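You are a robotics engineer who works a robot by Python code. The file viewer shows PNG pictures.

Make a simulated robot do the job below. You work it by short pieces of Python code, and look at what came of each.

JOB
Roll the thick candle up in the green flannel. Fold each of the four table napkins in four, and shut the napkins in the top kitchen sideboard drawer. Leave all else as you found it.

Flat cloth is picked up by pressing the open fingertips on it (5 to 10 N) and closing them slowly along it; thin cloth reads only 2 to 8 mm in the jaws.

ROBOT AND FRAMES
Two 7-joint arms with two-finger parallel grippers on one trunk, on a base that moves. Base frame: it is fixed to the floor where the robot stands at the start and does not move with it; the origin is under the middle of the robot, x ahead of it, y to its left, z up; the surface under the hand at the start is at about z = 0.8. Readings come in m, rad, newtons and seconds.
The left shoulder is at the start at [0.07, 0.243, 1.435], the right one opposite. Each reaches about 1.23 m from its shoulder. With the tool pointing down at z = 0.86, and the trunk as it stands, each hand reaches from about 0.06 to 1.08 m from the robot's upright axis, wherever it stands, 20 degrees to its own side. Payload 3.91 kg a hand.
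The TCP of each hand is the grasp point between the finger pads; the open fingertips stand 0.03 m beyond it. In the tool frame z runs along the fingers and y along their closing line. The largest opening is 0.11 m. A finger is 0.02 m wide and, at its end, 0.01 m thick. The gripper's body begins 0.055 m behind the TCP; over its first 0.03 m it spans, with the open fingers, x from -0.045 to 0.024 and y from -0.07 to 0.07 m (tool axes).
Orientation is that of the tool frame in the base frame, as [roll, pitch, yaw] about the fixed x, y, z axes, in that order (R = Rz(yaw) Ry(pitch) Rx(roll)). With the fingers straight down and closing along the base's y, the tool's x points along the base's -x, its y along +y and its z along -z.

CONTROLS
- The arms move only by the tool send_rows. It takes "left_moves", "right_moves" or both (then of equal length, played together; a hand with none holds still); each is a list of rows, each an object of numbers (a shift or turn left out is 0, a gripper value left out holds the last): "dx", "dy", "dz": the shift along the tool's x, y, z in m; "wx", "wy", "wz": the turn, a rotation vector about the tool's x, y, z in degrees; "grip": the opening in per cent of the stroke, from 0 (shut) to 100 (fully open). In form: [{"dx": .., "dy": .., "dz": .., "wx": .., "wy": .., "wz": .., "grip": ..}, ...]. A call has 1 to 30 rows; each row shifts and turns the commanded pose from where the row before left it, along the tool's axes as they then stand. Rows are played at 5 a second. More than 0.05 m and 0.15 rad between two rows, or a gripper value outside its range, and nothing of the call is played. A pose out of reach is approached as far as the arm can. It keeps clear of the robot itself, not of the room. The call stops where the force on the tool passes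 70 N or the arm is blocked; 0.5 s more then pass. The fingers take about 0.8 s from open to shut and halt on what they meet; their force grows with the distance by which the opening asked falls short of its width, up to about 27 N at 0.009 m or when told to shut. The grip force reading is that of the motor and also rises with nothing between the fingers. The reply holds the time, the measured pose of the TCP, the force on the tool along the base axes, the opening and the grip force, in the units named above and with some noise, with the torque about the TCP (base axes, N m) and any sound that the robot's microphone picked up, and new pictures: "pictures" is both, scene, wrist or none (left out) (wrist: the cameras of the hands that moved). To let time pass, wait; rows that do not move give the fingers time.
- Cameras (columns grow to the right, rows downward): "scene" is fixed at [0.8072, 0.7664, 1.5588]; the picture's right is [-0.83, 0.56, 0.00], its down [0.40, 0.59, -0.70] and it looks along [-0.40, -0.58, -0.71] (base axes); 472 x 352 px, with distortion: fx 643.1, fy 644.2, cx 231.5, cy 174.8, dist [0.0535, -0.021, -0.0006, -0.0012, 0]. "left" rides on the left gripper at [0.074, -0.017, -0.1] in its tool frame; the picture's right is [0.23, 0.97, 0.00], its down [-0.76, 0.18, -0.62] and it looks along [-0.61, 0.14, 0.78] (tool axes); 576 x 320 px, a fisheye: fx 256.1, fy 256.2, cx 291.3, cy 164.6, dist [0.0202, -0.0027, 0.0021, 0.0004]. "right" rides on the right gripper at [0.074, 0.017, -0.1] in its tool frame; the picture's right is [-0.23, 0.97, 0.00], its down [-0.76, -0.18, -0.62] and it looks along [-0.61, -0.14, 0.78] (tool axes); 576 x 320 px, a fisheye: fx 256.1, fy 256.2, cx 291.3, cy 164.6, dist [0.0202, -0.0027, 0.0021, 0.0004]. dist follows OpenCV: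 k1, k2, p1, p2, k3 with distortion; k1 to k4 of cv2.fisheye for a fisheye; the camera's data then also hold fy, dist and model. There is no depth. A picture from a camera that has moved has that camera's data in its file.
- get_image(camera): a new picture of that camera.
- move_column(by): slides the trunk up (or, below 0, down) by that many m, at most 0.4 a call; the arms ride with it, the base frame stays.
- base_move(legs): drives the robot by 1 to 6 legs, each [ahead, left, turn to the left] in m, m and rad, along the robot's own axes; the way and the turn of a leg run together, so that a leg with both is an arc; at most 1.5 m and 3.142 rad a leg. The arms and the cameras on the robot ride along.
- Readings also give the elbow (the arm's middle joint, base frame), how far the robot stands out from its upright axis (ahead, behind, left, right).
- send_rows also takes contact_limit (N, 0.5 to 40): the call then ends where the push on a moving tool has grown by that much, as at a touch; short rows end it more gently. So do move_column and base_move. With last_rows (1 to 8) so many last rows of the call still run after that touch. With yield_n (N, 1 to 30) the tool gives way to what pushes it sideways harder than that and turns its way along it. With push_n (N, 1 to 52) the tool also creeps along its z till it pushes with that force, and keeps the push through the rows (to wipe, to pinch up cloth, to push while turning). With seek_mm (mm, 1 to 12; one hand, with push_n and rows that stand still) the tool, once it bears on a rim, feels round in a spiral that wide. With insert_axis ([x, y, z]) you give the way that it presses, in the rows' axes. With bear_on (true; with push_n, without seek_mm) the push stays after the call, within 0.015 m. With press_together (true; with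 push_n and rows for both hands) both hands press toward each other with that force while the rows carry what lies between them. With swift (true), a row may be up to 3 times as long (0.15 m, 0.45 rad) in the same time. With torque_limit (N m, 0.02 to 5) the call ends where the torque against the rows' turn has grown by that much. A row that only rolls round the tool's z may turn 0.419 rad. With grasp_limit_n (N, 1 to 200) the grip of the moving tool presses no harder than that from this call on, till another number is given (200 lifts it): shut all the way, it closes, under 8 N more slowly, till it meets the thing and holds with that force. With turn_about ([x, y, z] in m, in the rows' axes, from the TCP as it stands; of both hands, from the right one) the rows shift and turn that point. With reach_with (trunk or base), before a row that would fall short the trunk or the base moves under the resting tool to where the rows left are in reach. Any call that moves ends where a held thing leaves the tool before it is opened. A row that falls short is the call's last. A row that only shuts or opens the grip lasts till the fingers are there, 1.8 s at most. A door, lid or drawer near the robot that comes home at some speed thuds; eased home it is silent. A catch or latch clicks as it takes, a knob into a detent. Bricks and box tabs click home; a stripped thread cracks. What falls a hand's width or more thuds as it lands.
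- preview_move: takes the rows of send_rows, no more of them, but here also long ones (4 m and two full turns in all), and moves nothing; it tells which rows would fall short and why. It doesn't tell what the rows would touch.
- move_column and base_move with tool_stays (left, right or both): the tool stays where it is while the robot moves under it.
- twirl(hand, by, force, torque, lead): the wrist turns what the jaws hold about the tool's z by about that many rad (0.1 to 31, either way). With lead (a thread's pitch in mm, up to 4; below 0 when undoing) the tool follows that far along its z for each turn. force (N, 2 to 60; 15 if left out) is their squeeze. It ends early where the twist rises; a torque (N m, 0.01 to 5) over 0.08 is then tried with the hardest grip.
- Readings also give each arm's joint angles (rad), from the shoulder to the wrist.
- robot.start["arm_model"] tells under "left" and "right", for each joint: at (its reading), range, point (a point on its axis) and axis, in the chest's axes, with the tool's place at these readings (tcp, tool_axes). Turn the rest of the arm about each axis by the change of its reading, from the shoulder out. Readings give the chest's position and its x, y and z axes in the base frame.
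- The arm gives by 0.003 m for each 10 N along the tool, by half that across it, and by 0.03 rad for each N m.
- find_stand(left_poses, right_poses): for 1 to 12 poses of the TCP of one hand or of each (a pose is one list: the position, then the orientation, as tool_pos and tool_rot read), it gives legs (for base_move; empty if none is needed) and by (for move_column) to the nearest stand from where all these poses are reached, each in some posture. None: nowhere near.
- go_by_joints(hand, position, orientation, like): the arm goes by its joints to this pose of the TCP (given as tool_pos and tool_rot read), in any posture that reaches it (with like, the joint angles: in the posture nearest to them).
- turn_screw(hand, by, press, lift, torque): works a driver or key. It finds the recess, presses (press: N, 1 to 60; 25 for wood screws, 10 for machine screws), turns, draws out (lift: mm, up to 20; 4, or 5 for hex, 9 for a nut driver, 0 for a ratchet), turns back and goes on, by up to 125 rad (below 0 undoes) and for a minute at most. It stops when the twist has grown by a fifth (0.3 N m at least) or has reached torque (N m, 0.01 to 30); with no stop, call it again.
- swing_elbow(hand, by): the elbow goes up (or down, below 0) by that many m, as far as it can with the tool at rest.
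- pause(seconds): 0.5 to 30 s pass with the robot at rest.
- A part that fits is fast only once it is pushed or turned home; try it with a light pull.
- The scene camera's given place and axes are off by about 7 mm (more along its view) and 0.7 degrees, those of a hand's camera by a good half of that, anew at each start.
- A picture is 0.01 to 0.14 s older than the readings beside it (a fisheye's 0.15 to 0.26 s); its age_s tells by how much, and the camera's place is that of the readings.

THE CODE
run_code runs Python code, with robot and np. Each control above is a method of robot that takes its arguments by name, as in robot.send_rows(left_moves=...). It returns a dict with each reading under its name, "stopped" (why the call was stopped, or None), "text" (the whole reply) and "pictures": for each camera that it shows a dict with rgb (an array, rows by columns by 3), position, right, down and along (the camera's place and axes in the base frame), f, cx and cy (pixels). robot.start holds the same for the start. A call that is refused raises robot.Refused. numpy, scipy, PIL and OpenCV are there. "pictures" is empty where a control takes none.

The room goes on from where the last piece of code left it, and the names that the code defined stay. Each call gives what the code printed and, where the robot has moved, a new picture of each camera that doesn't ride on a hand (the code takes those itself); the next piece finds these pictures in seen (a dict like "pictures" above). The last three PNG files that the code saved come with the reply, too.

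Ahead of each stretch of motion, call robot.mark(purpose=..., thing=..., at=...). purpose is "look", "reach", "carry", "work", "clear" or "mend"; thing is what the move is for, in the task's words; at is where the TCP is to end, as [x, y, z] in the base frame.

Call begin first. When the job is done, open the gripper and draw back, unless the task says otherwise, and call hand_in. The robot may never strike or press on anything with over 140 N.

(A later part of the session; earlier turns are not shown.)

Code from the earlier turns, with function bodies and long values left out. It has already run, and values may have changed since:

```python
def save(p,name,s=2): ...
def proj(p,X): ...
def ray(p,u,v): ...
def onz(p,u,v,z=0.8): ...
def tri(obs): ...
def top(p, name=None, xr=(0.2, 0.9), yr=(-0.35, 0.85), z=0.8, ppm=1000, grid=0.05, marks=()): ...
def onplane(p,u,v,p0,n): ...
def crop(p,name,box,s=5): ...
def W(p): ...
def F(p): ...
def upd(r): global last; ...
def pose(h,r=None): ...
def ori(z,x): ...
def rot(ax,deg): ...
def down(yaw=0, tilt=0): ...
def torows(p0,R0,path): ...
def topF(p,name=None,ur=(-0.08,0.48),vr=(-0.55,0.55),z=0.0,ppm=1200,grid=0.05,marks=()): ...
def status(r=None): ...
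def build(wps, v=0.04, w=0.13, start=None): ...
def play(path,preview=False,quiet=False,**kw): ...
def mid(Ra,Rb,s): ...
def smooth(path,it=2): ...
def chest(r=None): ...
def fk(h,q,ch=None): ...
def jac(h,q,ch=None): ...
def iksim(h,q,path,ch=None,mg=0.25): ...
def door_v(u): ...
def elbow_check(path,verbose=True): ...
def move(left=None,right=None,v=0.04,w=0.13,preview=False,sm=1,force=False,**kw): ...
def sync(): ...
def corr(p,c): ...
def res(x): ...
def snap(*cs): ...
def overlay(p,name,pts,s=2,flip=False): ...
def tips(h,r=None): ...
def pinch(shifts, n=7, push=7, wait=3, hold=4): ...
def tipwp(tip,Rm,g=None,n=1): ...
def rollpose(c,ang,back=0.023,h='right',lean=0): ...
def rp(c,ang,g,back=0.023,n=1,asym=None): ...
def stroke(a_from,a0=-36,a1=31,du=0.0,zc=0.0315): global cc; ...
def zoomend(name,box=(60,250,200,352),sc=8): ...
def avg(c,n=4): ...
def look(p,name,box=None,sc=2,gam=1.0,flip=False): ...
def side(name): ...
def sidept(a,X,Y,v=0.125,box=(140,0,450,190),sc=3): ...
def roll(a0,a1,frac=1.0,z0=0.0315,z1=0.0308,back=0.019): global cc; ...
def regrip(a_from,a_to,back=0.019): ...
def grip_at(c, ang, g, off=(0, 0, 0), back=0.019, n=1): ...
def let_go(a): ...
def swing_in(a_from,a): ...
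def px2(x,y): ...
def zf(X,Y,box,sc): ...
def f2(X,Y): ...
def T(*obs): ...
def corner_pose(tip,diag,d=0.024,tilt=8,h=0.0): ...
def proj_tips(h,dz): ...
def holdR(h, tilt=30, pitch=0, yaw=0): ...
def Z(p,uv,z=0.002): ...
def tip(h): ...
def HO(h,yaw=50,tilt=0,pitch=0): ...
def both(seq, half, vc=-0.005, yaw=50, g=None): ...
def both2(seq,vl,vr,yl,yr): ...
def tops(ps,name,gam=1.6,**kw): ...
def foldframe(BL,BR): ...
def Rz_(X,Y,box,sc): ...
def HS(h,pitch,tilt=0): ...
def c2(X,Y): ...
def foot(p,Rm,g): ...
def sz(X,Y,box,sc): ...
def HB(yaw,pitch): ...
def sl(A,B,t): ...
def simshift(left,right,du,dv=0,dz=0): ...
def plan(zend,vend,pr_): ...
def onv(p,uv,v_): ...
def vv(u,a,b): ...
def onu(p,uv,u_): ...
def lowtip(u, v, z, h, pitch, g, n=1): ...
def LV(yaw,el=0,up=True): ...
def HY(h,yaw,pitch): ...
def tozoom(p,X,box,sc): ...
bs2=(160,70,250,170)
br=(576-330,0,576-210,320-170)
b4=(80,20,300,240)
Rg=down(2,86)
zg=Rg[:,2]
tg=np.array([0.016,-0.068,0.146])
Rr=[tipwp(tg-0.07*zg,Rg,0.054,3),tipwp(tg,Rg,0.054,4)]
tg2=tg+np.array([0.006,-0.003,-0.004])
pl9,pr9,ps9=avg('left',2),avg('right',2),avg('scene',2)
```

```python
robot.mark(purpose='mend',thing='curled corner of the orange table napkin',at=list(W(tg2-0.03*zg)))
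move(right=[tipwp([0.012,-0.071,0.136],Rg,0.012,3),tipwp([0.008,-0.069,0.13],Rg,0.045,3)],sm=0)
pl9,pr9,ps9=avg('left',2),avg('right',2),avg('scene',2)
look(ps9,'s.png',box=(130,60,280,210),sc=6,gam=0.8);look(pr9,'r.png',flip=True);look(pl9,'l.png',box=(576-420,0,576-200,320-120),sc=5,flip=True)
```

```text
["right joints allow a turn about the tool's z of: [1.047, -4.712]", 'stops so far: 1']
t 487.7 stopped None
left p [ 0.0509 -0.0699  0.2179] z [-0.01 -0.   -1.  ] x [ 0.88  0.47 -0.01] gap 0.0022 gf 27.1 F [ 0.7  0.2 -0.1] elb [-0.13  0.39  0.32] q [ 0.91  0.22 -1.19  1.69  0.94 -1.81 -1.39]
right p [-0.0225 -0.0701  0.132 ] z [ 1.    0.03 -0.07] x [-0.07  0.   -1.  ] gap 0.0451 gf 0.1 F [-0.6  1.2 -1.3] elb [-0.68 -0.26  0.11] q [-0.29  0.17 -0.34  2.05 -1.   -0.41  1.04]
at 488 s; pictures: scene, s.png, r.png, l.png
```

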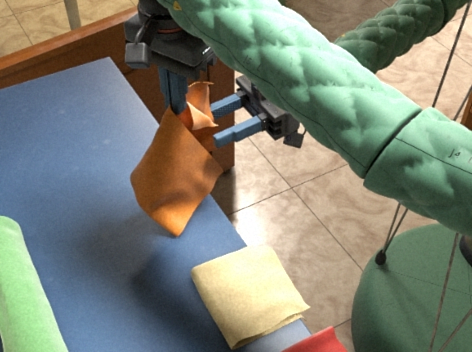

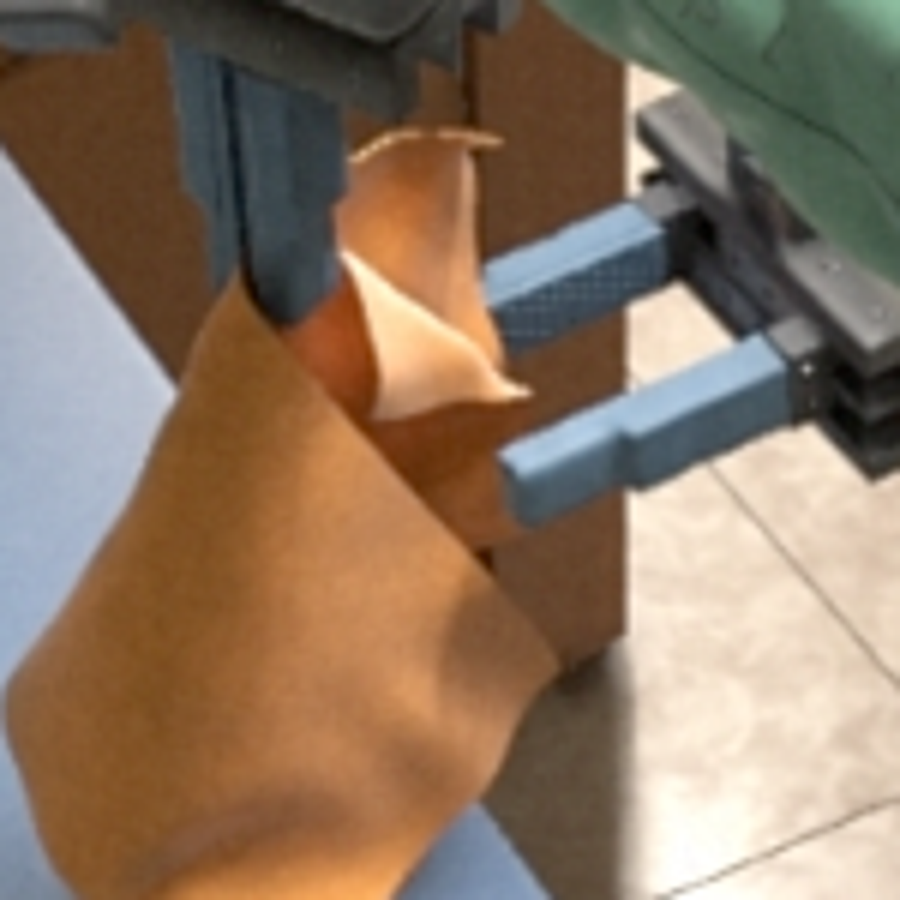

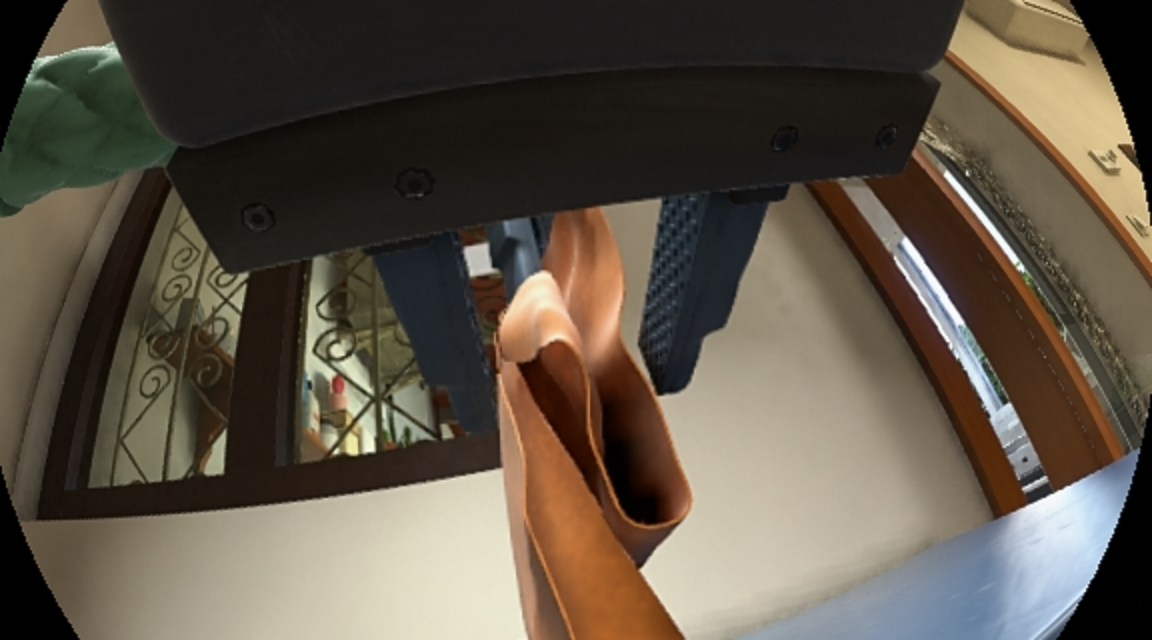

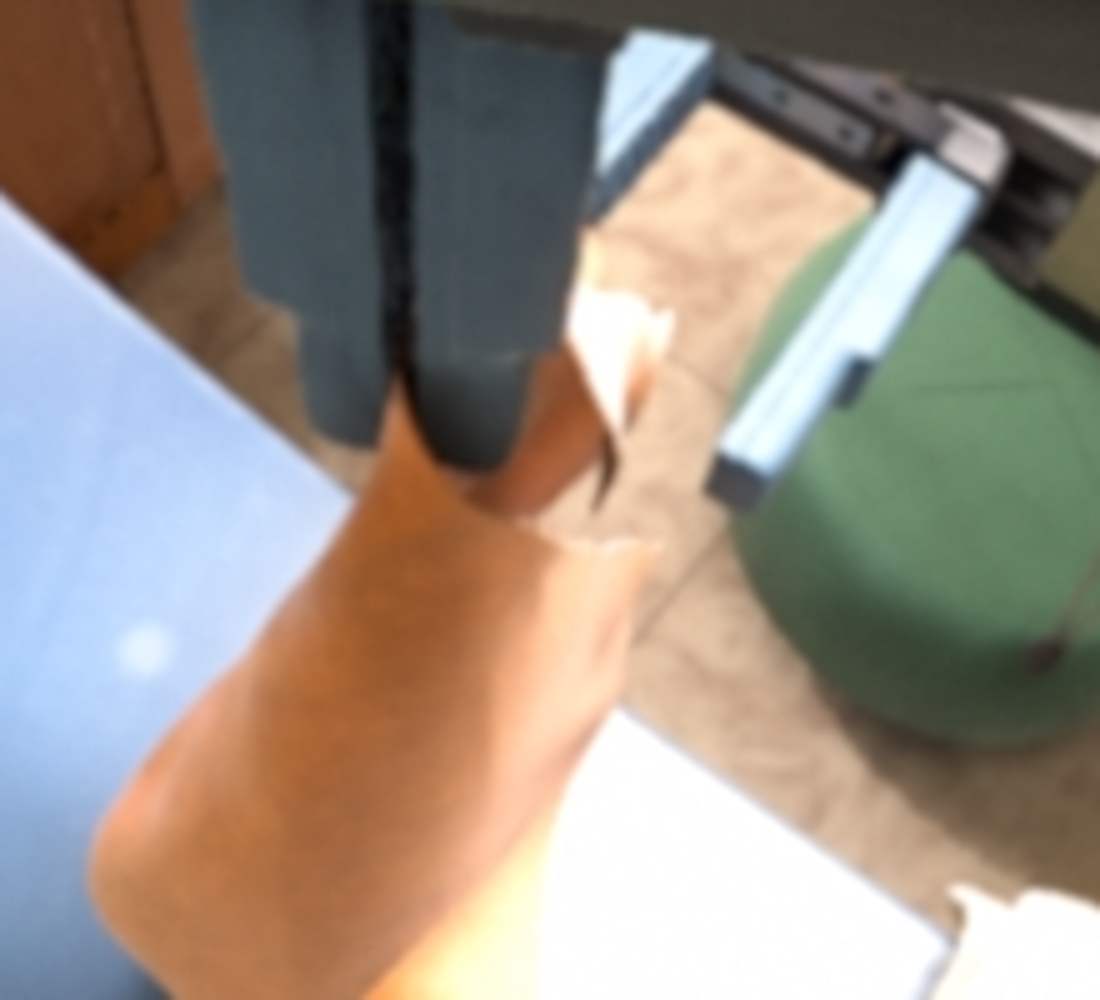

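```python
b6=(130,60,280,210);bl6=(576-420,0,576-200,320-120)
T((ps9,sz(372,418,b6,6)),(pl9,zf(598,512,bl6,5)))
move(right=[tipwp([0.012,-0.073,0.122],Rg,0.02,3),tipwp([0.026,-0.074,0.124],Rg,0.016,3),tipwp([0.026,-0.074,0.15],Rg,0.014,4),tipwp([0.02,-0.074,0.17],Rg,0.013,3)],sm=0)
pl9,pr9,ps9=avg('left',2),avg('right',2),avg('scene',2)
look(ps9,'s.png',box=b6,sc=6,gam=0.8);look(pr9,'r.png',flip=True);look(pl9,'l.png',box=bl6,sc=5,flip=True)
```

```text
[ 0.0381 -0.0509  0.161 ] [[np.float64(0.6), np.float64(-0.4)], [np.float64(0.9), np.float64(-1.2)]]
   ["right joints allow a turn about the tool's z of: [1.222, -5.411]", 'stops so far: 1']
t 490.9 stopped None
left p [ 0.051  -0.0702  0.2176] z [-0.01 -0.   -1.  ] x [ 0.88  0.47 -0.01] gap 0.0022 gf 27.2 F [ 0.7  0.1 -0.2] elb [-0.13  0.39  0.32] q [ 0.91  0.22 -1.19  1.69  0.94 -1.81 -1.39]
right p [-0.0098 -0.0751  0.1716] z [ 1.    0.04 -0.07] x [-0.07 -0.   -1.  ] gap 0.013 gf 0.0 F [-0.6  1.1 -1.2] elb [-0.65 -0.29  0.11] q [-0.24  0.23 -0.38  2.11 -0.86 -0.5   0.95]
at 491 s; pictures: scene, s.png, r.png, l.png
```

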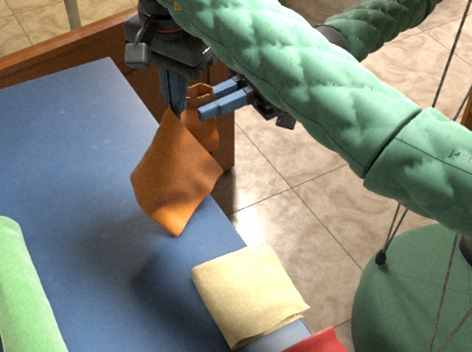

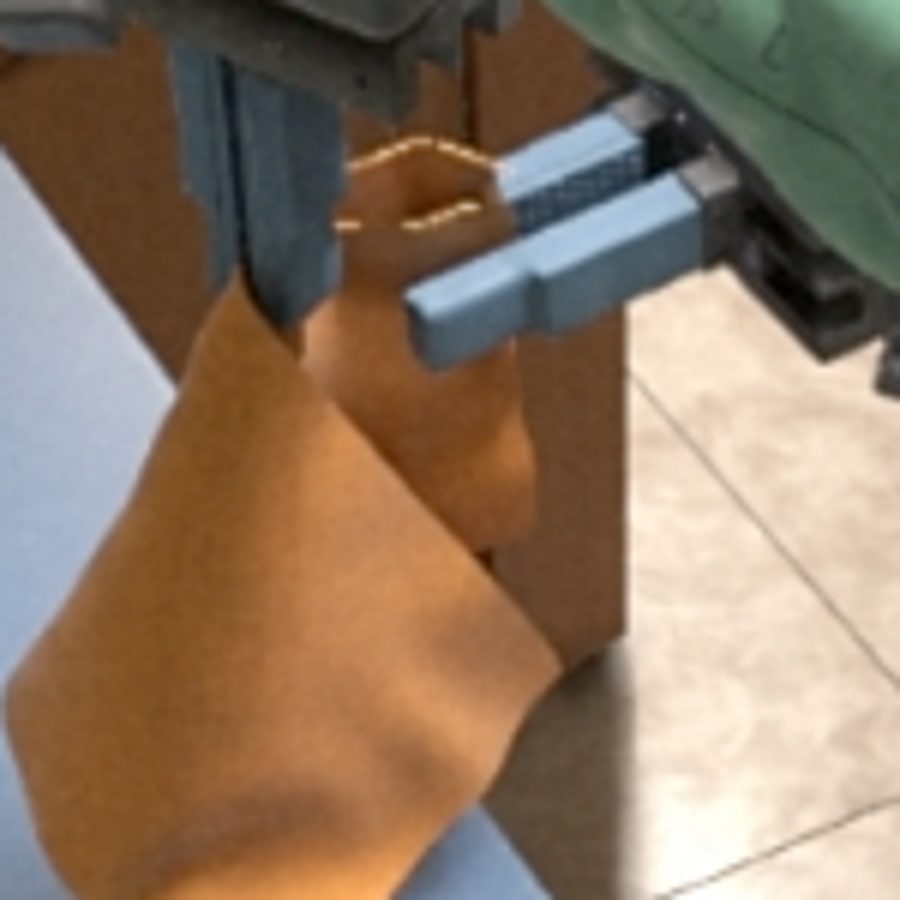

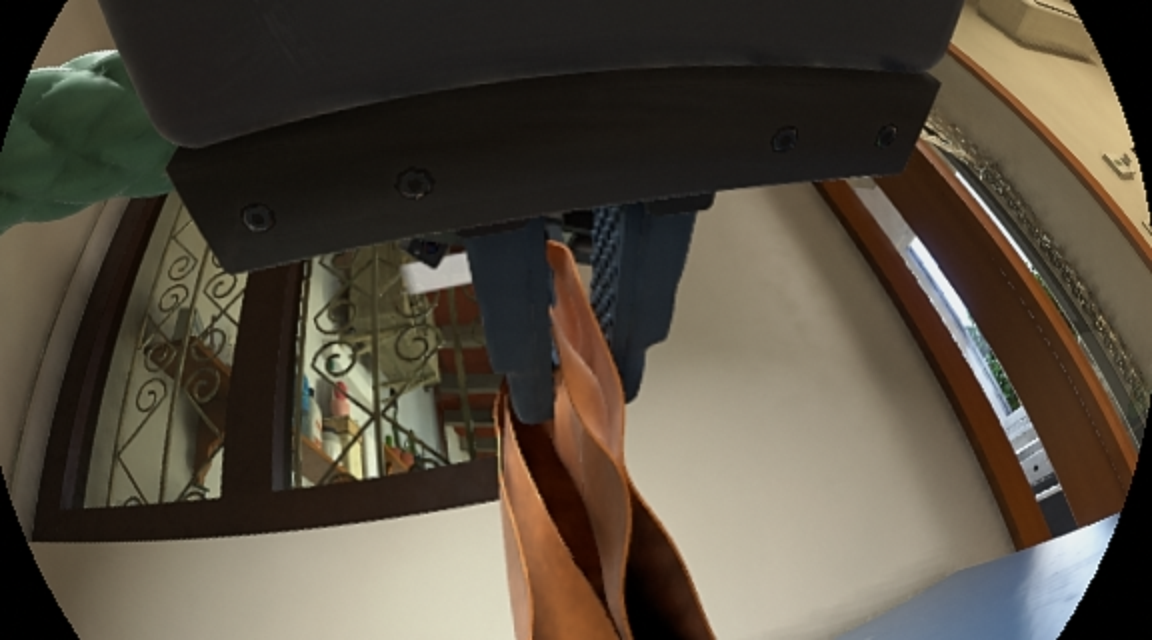

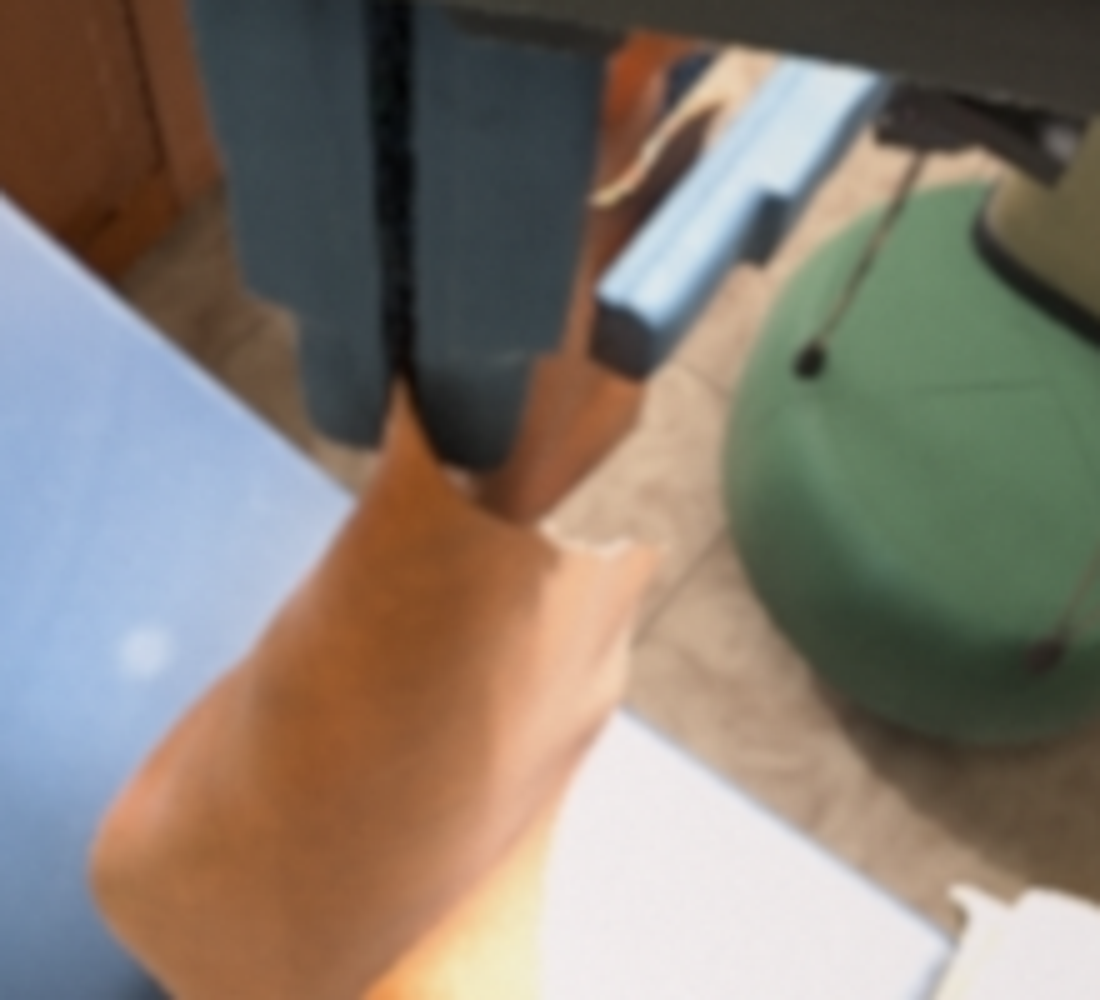

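```python
tg2=np.array([0.023,-0.074,0.149])
robot.mark(purpose='reach',thing='short edge of the orange table napkin',at=list(W(tg2-0.03*zg)))
move(right=[tipwp(tg2+[0,0,0.002],Rg,0.013,3),tipwp(tg2,Rg,0.0,1),tipwp(tg2,Rg,0.0,2)],sm=0)
pl9,pr9,ps9=avg('left',2),avg('right',2),avg('scene',2)
look(ps9,'s.png',box=b6,sc=6,gam=0.8);look(pl9,'l.png',box=bl6,sc=5,flip=True)
```

```text
["right joints allow a turn about the tool's z of: [1.222, -5.411]", 'stops so far: 1']
t 492.4 stopped None
left p [ 0.0509 -0.0702  0.2175] z [-0.01 -0.   -1.  ] x [ 0.88  0.47 -0.01] gap 0.0022 gf 27.2 F [ 0.4  0.1 -0.8] elb [-0.13  0.39  0.32] q [ 0.91  0.22 -1.19  1.69  0.94 -1.81 -1.39]
right p [-0.0066 -0.0755  0.1513] z [ 1.    0.03 -0.07] x [-0.07 -0.   -1.  ] gap 0.0022 gf 26.9 F [-0.4  1.5 -0.8] elb [-0.66 -0.28  0.11] q [-0.24  0.21 -0.36  2.06 -0.91 -0.46  0.99]
at 493 s; pictures: scene, s.png, l.png
```

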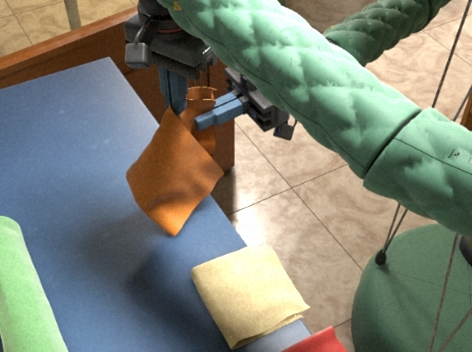

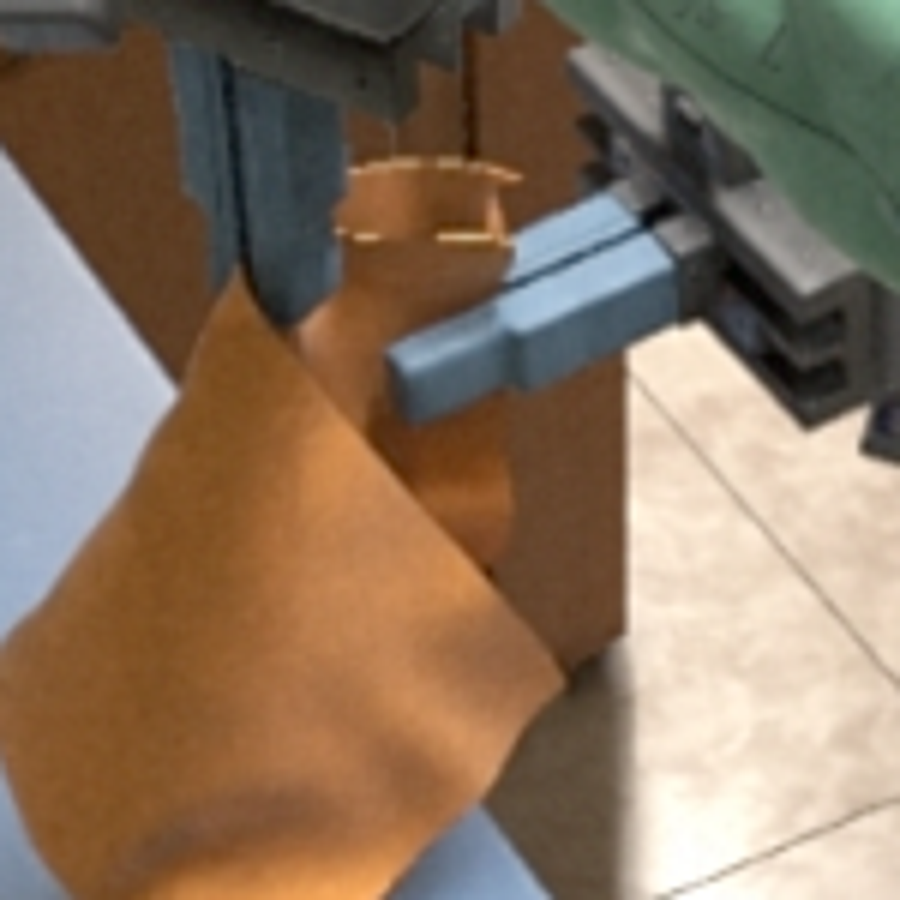

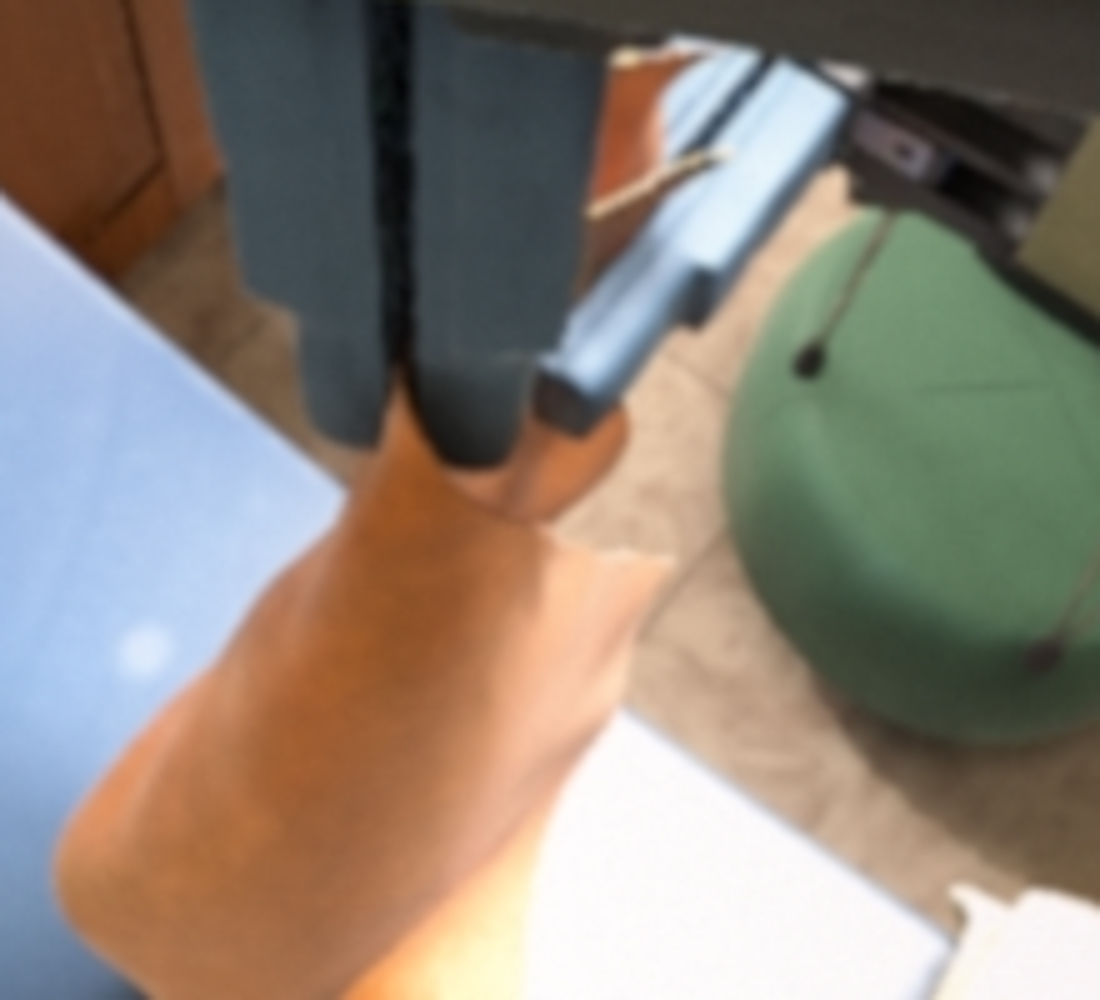

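```python
robot.mark(purpose='clear',thing='orange table napkin',at=list(W([0.07,-0.05,0.26])))
pL,RL=pose('left')
move(left=[(pL,RL,0.035,2),(pL+[0.015,0.01,0.04],RL,0.04,2)],sm=0,quiet=True)
R0=pose('right')[1];R1=HS('right',0)
Rr=[tipwp([-0.03,-0.12,0.19],sl(R0,R1,0.3),None,4),tipwp([-0.065,-0.21,0.19],sl(R0,R1,0.65),None,4),tipwp([-0.06,-0.30,0.165],sl(R0,R1,0.92),None,4),tipwp([-0.045,-0.345,0.125],HS('right',-3),None,3)]
L=[(np.array([0.085,-0.02,0.25]),down(-135,5),0.05,6),(np.array([0.05,-0.06,0.16]),down(-85,32),0.06,9)]
move(left=L,right=Rr,preview=True)
```

```text
["left joints allow a turn about the tool's z of: [1.745, -4.538]", 'stops so far: 1']
   left elbow clearance 0.41 at [-0.2   0.44  0.26] end [-0.24  0.44  0.22] minz 0.22 q_end [ 0.61  0.32 -0.94  1.74  0.95 -1.33 -0.48] least margin j6 0.25
   right elbow clearance 0.11 at [-0.43 -0.68  0.46] end [-0.4  -0.67  0.44] minz 0.12 q_end [ 0.63  1.16 -1.03  2.01  1.15 -1.44 -0.79] least margin j4 0.17
23 rows: every row is in reach
at 494 s; pictures: scene
```

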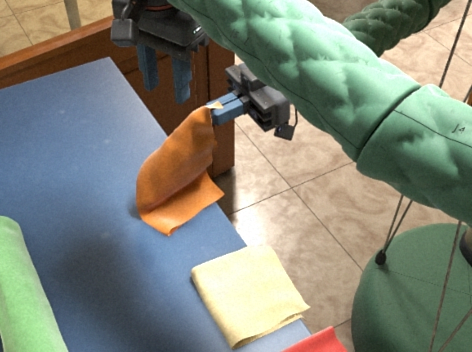

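```python
for tl,zz,uu in [(0,0.11,-0.05),(-8,0.11,-0.05),(-8,0.10,-0.04)]:
    R1=HS('right',-4,tl)
    Rr=[tipwp([-0.035,-0.10,0.175],sl(R0,R1,0.35),None,4),tipwp([-0.06,-0.15,0.16],sl(R0,R1,0.75),None,4),tipwp([uu-0.005,-0.23,zz+0.02],R1,None,4),tipwp([uu+0.005,-0.335,zz],R1,None,4)]
    print(tl,zz);move(right=Rr,preview=True)
```

```text
0 0.11
   right elbow clearance 0.12 at [-0.39 -0.66  0.44] end [-0.39 -0.66  0.44] minz 0.12 q_end [ 0.66  1.14 -1.09  1.99  1.15 -1.43 -0.77] least margin j4 0.21
21 rows: every row is in reach
-8 0.11
   right elbow clearance 0.13 at [-0.38 -0.65  0.42] end [-0.38 -0.65  0.42] minz 0.12 q_end [ 0.64  1.09 -1.06  2.    1.02 -1.58 -0.73] least margin j4 0.20
22 rows: every row is in reach
-8 0.1
   right elbow clearance 0.14 at [-0.37 -0.64  0.41] end [-0.37 -0.64  0.41] minz 0.12 q_end [ 0.64  1.07 -1.07  1.97  1.01 -1.57 -0.74] least margin j4 0.20
22 rows: every row is in reach
at 495 s; pictures: scene
```

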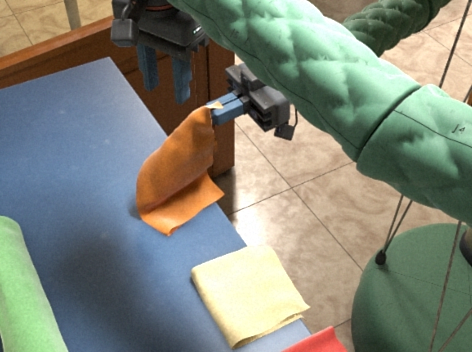

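```python
R1=HS('right',-4,-4)
Rr=[tipwp([-0.035,-0.10,0.18],sl(R0,R1,0.35),None,4),tipwp([-0.065,-0.16,0.165],sl(R0,R1,0.75),None,4),tipwp([-0.055,-0.26,0.13],R1,None,5)]
L=[(np.array([0.085,-0.01,0.25]),down(-135,5),0.05,6),(np.array([0.05,-0.01,0.16]),down(-85,32),0.06,9)]
robot.mark(purpose='carry',thing='orange table napkin',at=list(W([-0.045,-0.34,0.14])))
move(left=L,right=Rr)
pl9,pr9,ps9=avg('left',2),avg('right',2),avg('scene',2)
look(ps9,'s.png',box=(100,0,300,220),sc=4,gam=0.7);look(pr9,'r.png',flip=True);look(pl9,'l.png',flip=True)
```

```text
["left joints allow a turn about the tool's z of: [2.618, -2.967]", "right joints allow a turn about the tool's z of: [3.84, -2.443]", 'stops so far: 1']
t 499.7 stopped None
left p [ 0.0504 -0.0106  0.1604] z [ 0.05 -0.53 -0.85] x [-0.07  0.85 -0.53] gap 0.0601 gf 0.0 F [0.1 0.3 0. ] elb [-0.27  0.48  0.22] q [ 0.57  0.38 -0.89  1.81  0.97 -1.36 -0.51]
right p [-0.0525 -0.2572  0.1604] z [-0.07 -0.07 -1.  ] x [ 0.   -1.    0.07] gap 0.0022 gf 27.0 F [ 0.2  1.4 -0.1] elb [-0.37 -0.63  0.4 ] q [ 0.62  1.02 -1.03  2.09  1.04 -1.62 -0.63]
at 501 s; pictures: scene, s.png, r.png, l.png
```

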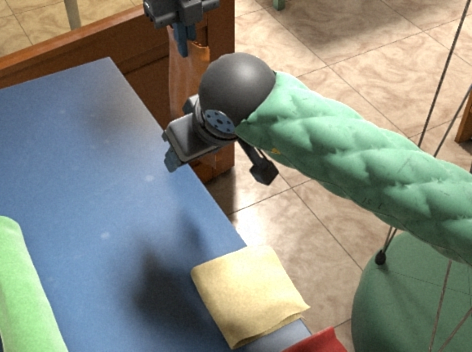

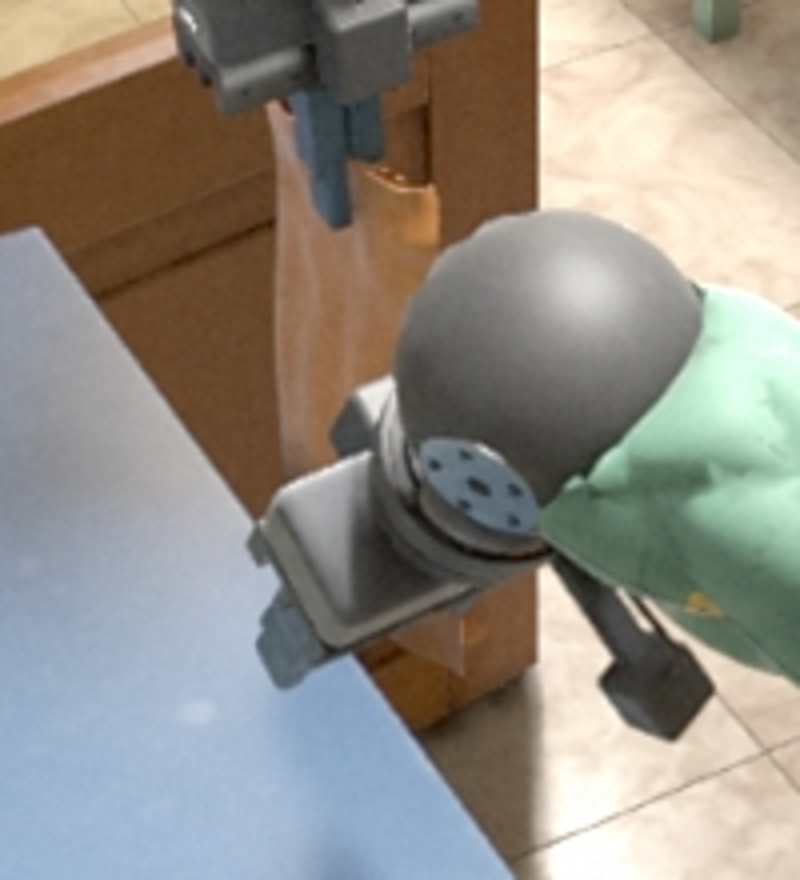

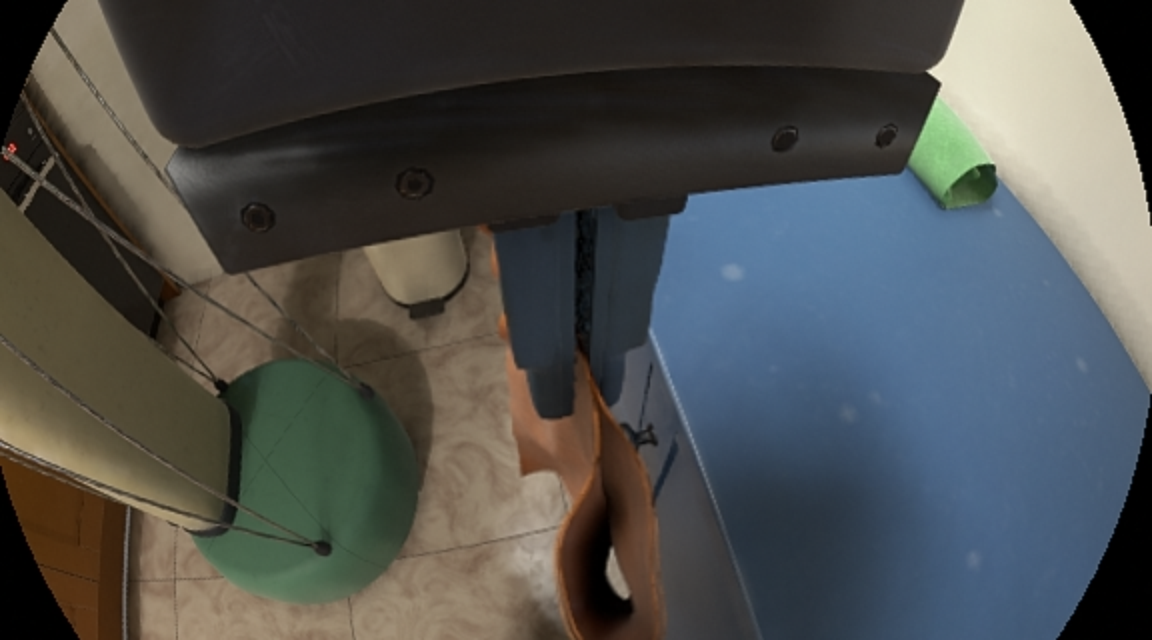

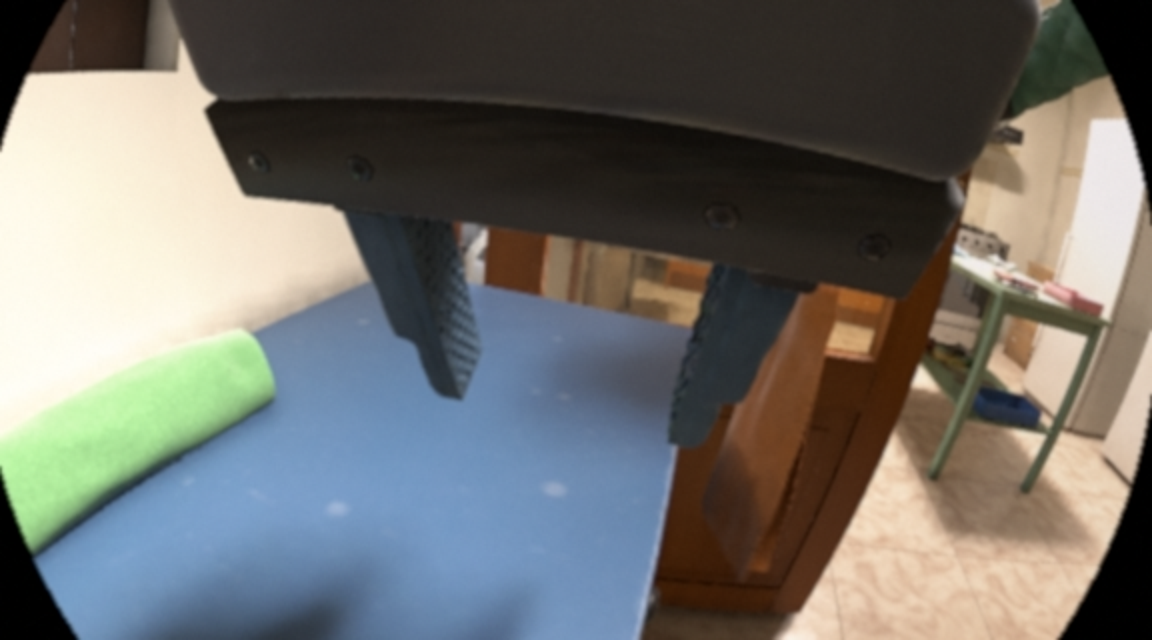

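```python
v_=-0.342
D=[tipwp([-0.035,-0.325,0.08],HS('right',-8,-2),None,3)]+[tipwp([u,v_,z],HS('right',p_),None,n) for u,z,p_,n in [(-0.01,0.048,-16,2),(0.05,0.036,-24,3),(0.13,0.036,-25,3),(0.195,0.037,-22,3),(0.211,0.038,-19,2)]]
Fo=[tipwp([u,v_,z],HS('right',p_),None,n) for u,z,p_,n in [(0.182,0.078,-11,3),(0.143,0.104,0,3),(0.117,0.098,9,2),(0.09,0.078,24,2),(0.063,0.053,43,2),(0.04,0.031,59,2),(0.026,0.02,67,2)]]
move(right=D+Fo,preview=True)
```

```text
right elbow clearance 0.14 at [-0.4  -0.65  0.39] end [-0.54 -0.62  0.31] minz 0.31 q_end [-0.02  0.98 -0.72  1.89 -0.66 -0.66  0.07] least margin j6 0.25
35 rows: every row is in reach
at 501 s; pictures: scene
```

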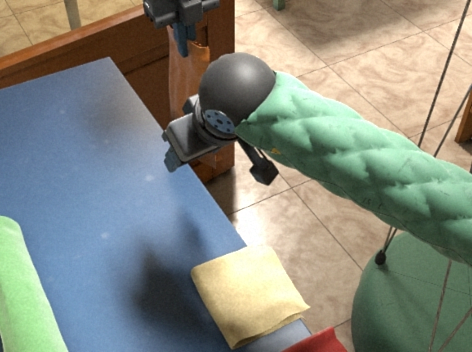

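```python
robot.mark(purpose='work',thing='orange table napkin, second fold',at=list(W([0.0,v_,0.03])))
move(right=D,quiet=True)
pa,pb=snap('left','right')
move(right=Fo[:2])
pl9,pr9,ps9=avg('left',3),avg('right',2),avg('scene',3)
look(ps9,'s.png',box=(0,20,220,180),sc=5);look(pr9,'r.png',flip=True);tops([pl9,pr9,ps9],'t.png',gam=1.0,ur=(-0.05,0.2),vr=(-0.46,-0.22),ppm=1900,grid=0.05,z=0.002)
```

```text
["right joints allow a turn about the tool's z of: [4.363, -1.745]", 'stops so far: 1']
   ["right joints allow a turn about the tool's z of: [5.061, -2.094]", 'stops so far: 1']
t 507.1 stopped None
left p [ 0.0501 -0.0102  0.1605] z [ 0.05 -0.53 -0.85] x [-0.07  0.85 -0.53] gap 0.0601 gf 0.1 F [-0.   0.3 -0.2] elb [-0.27  0.48  0.22] q [ 0.57  0.38 -0.89  1.81  0.97 -1.36 -0.51]
right p [ 0.1434 -0.3417  0.1347] z [-0.01  0.   -1.  ] x [-0. -1. -0.] gap 0.0022 gf 27.1 F [-0.2  0.8  0.4] elb [-0.3  -0.59  0.39] q [ 0.77  0.9  -1.    1.6   1.1  -1.49 -0.99]
at 508 s; pictures: scene, s.png, r.png, t.png
```

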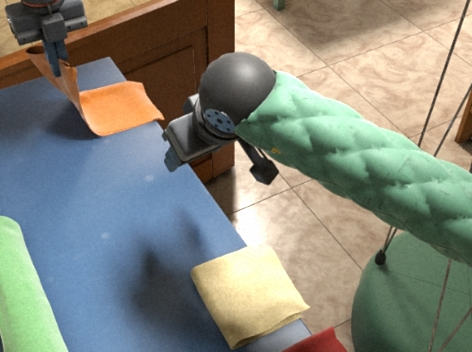

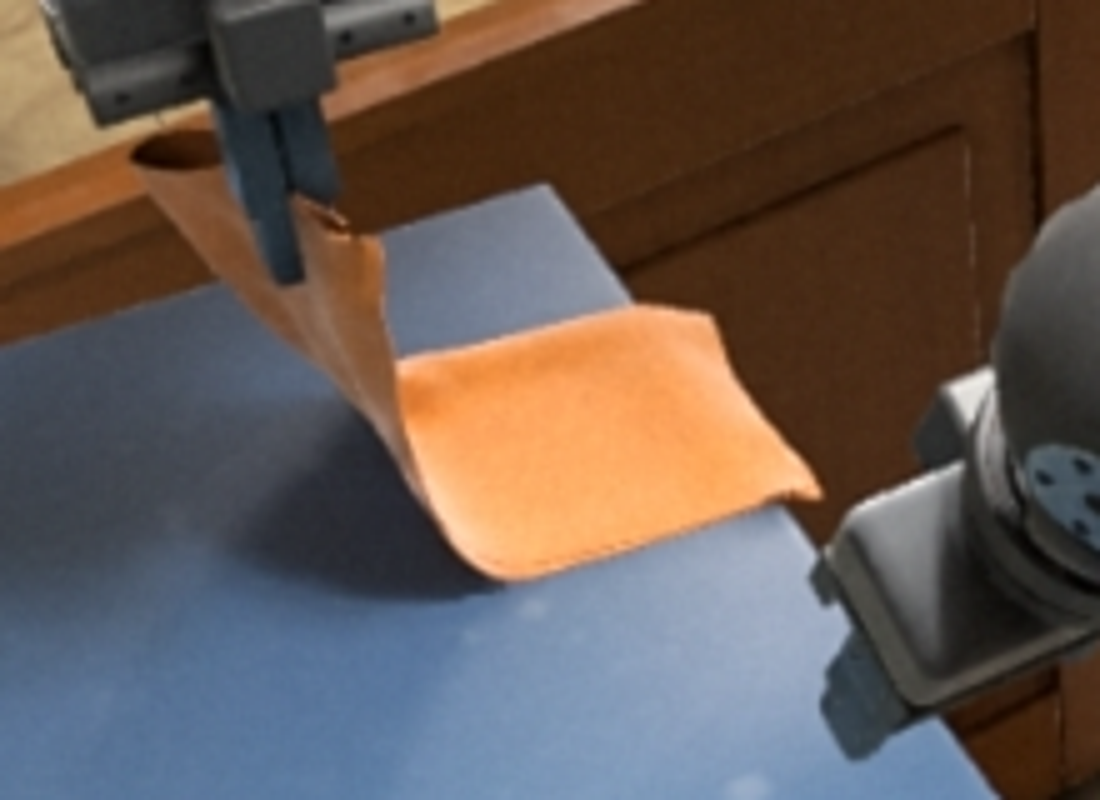

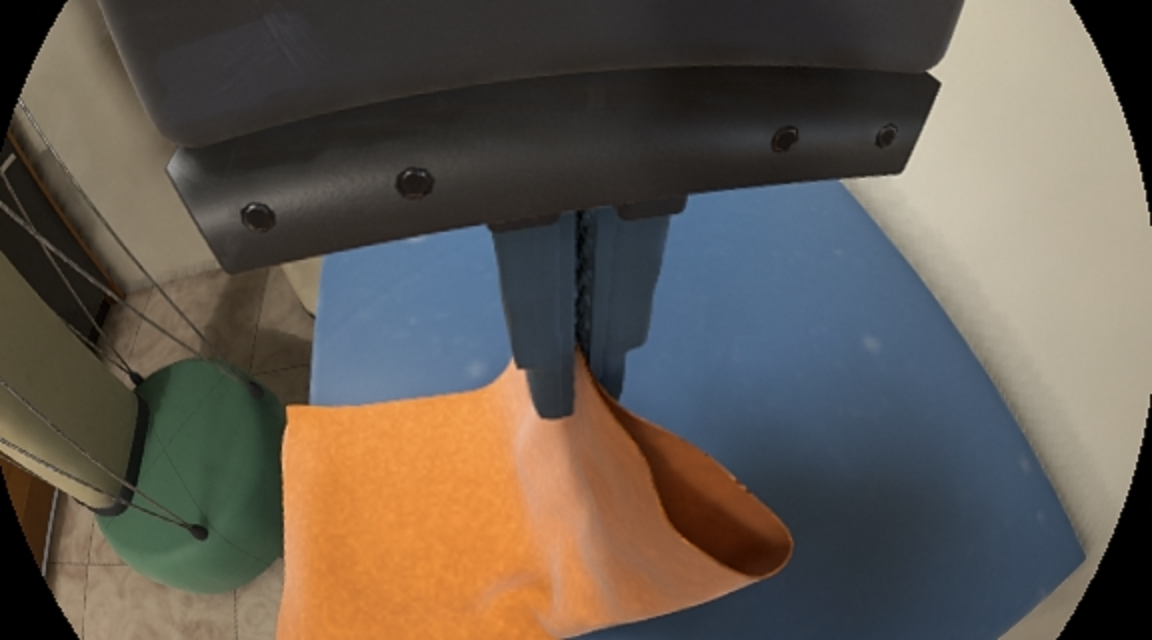

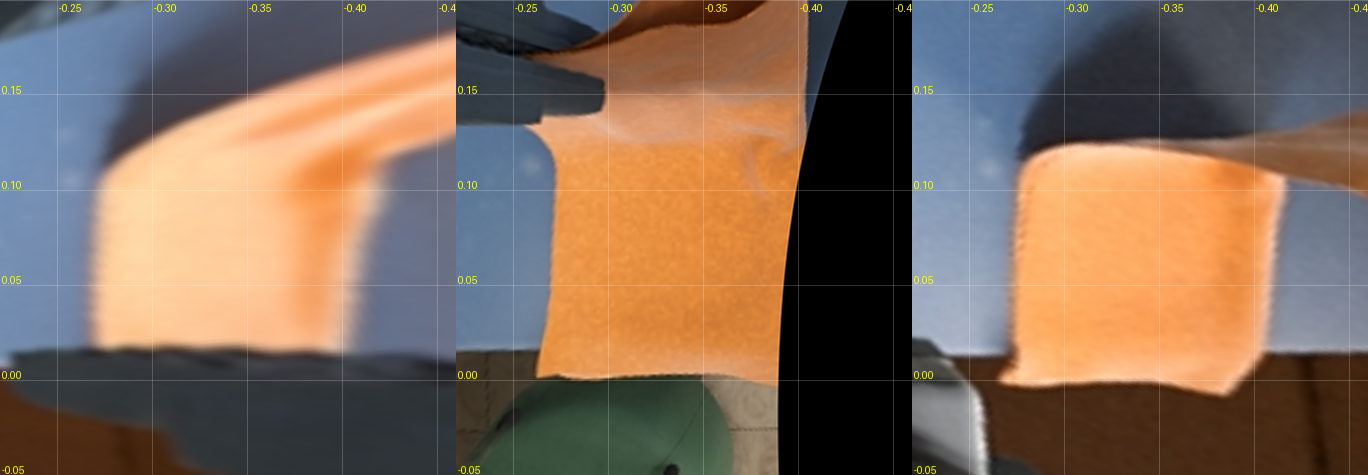

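```python
Fo2=[tipwp([u,-0.342+0.006*(0.143-u)/0.117,z],HS('right',p_),None,n) for u,z,p_,n in [(0.117,0.098,9,2),(0.09,0.078,24,2),(0.063,0.053,43,2),(0.038,0.031,59,2),(0.022,0.021,68,2)]]
move(right=Fo2)
pl9,pr9,ps9=avg('left',3),avg('right',2),avg('scene',3)
look(ps9,'s.png',box=(40,40,220,170),sc=6);look(pr9,'r.png',flip=True);look(pl9,'l.png',box=(576-420,320-260,576-230,320-130),sc=6,flip=True)
```

```text
["right joints allow a turn about the tool's z of: [4.712, -3.491]", 'stops so far: 1']
t 510.5 stopped None
left p [ 0.0499 -0.0103  0.1607] z [ 0.05 -0.53 -0.85] x [-0.07  0.85 -0.53] gap 0.0601 gf 0.1 F [0.4 0.3 0.1] elb [-0.27  0.48  0.22] q [ 0.57  0.38 -0.89  1.8   0.97 -1.36 -0.52]
right p [-0.0058 -0.3366  0.0315] z [ 0.93  0.01 -0.37] x [ 0.01 -1.    0.  ] gap 0.0022 gf 27.1 F [-0.4  1.  -1.1] elb [-0.55 -0.61  0.3 ] q [-0.06  0.96 -0.67  1.9  -0.72 -0.65  0.09]
at 511 s; pictures: scene, s.png, r.png, l.png
```

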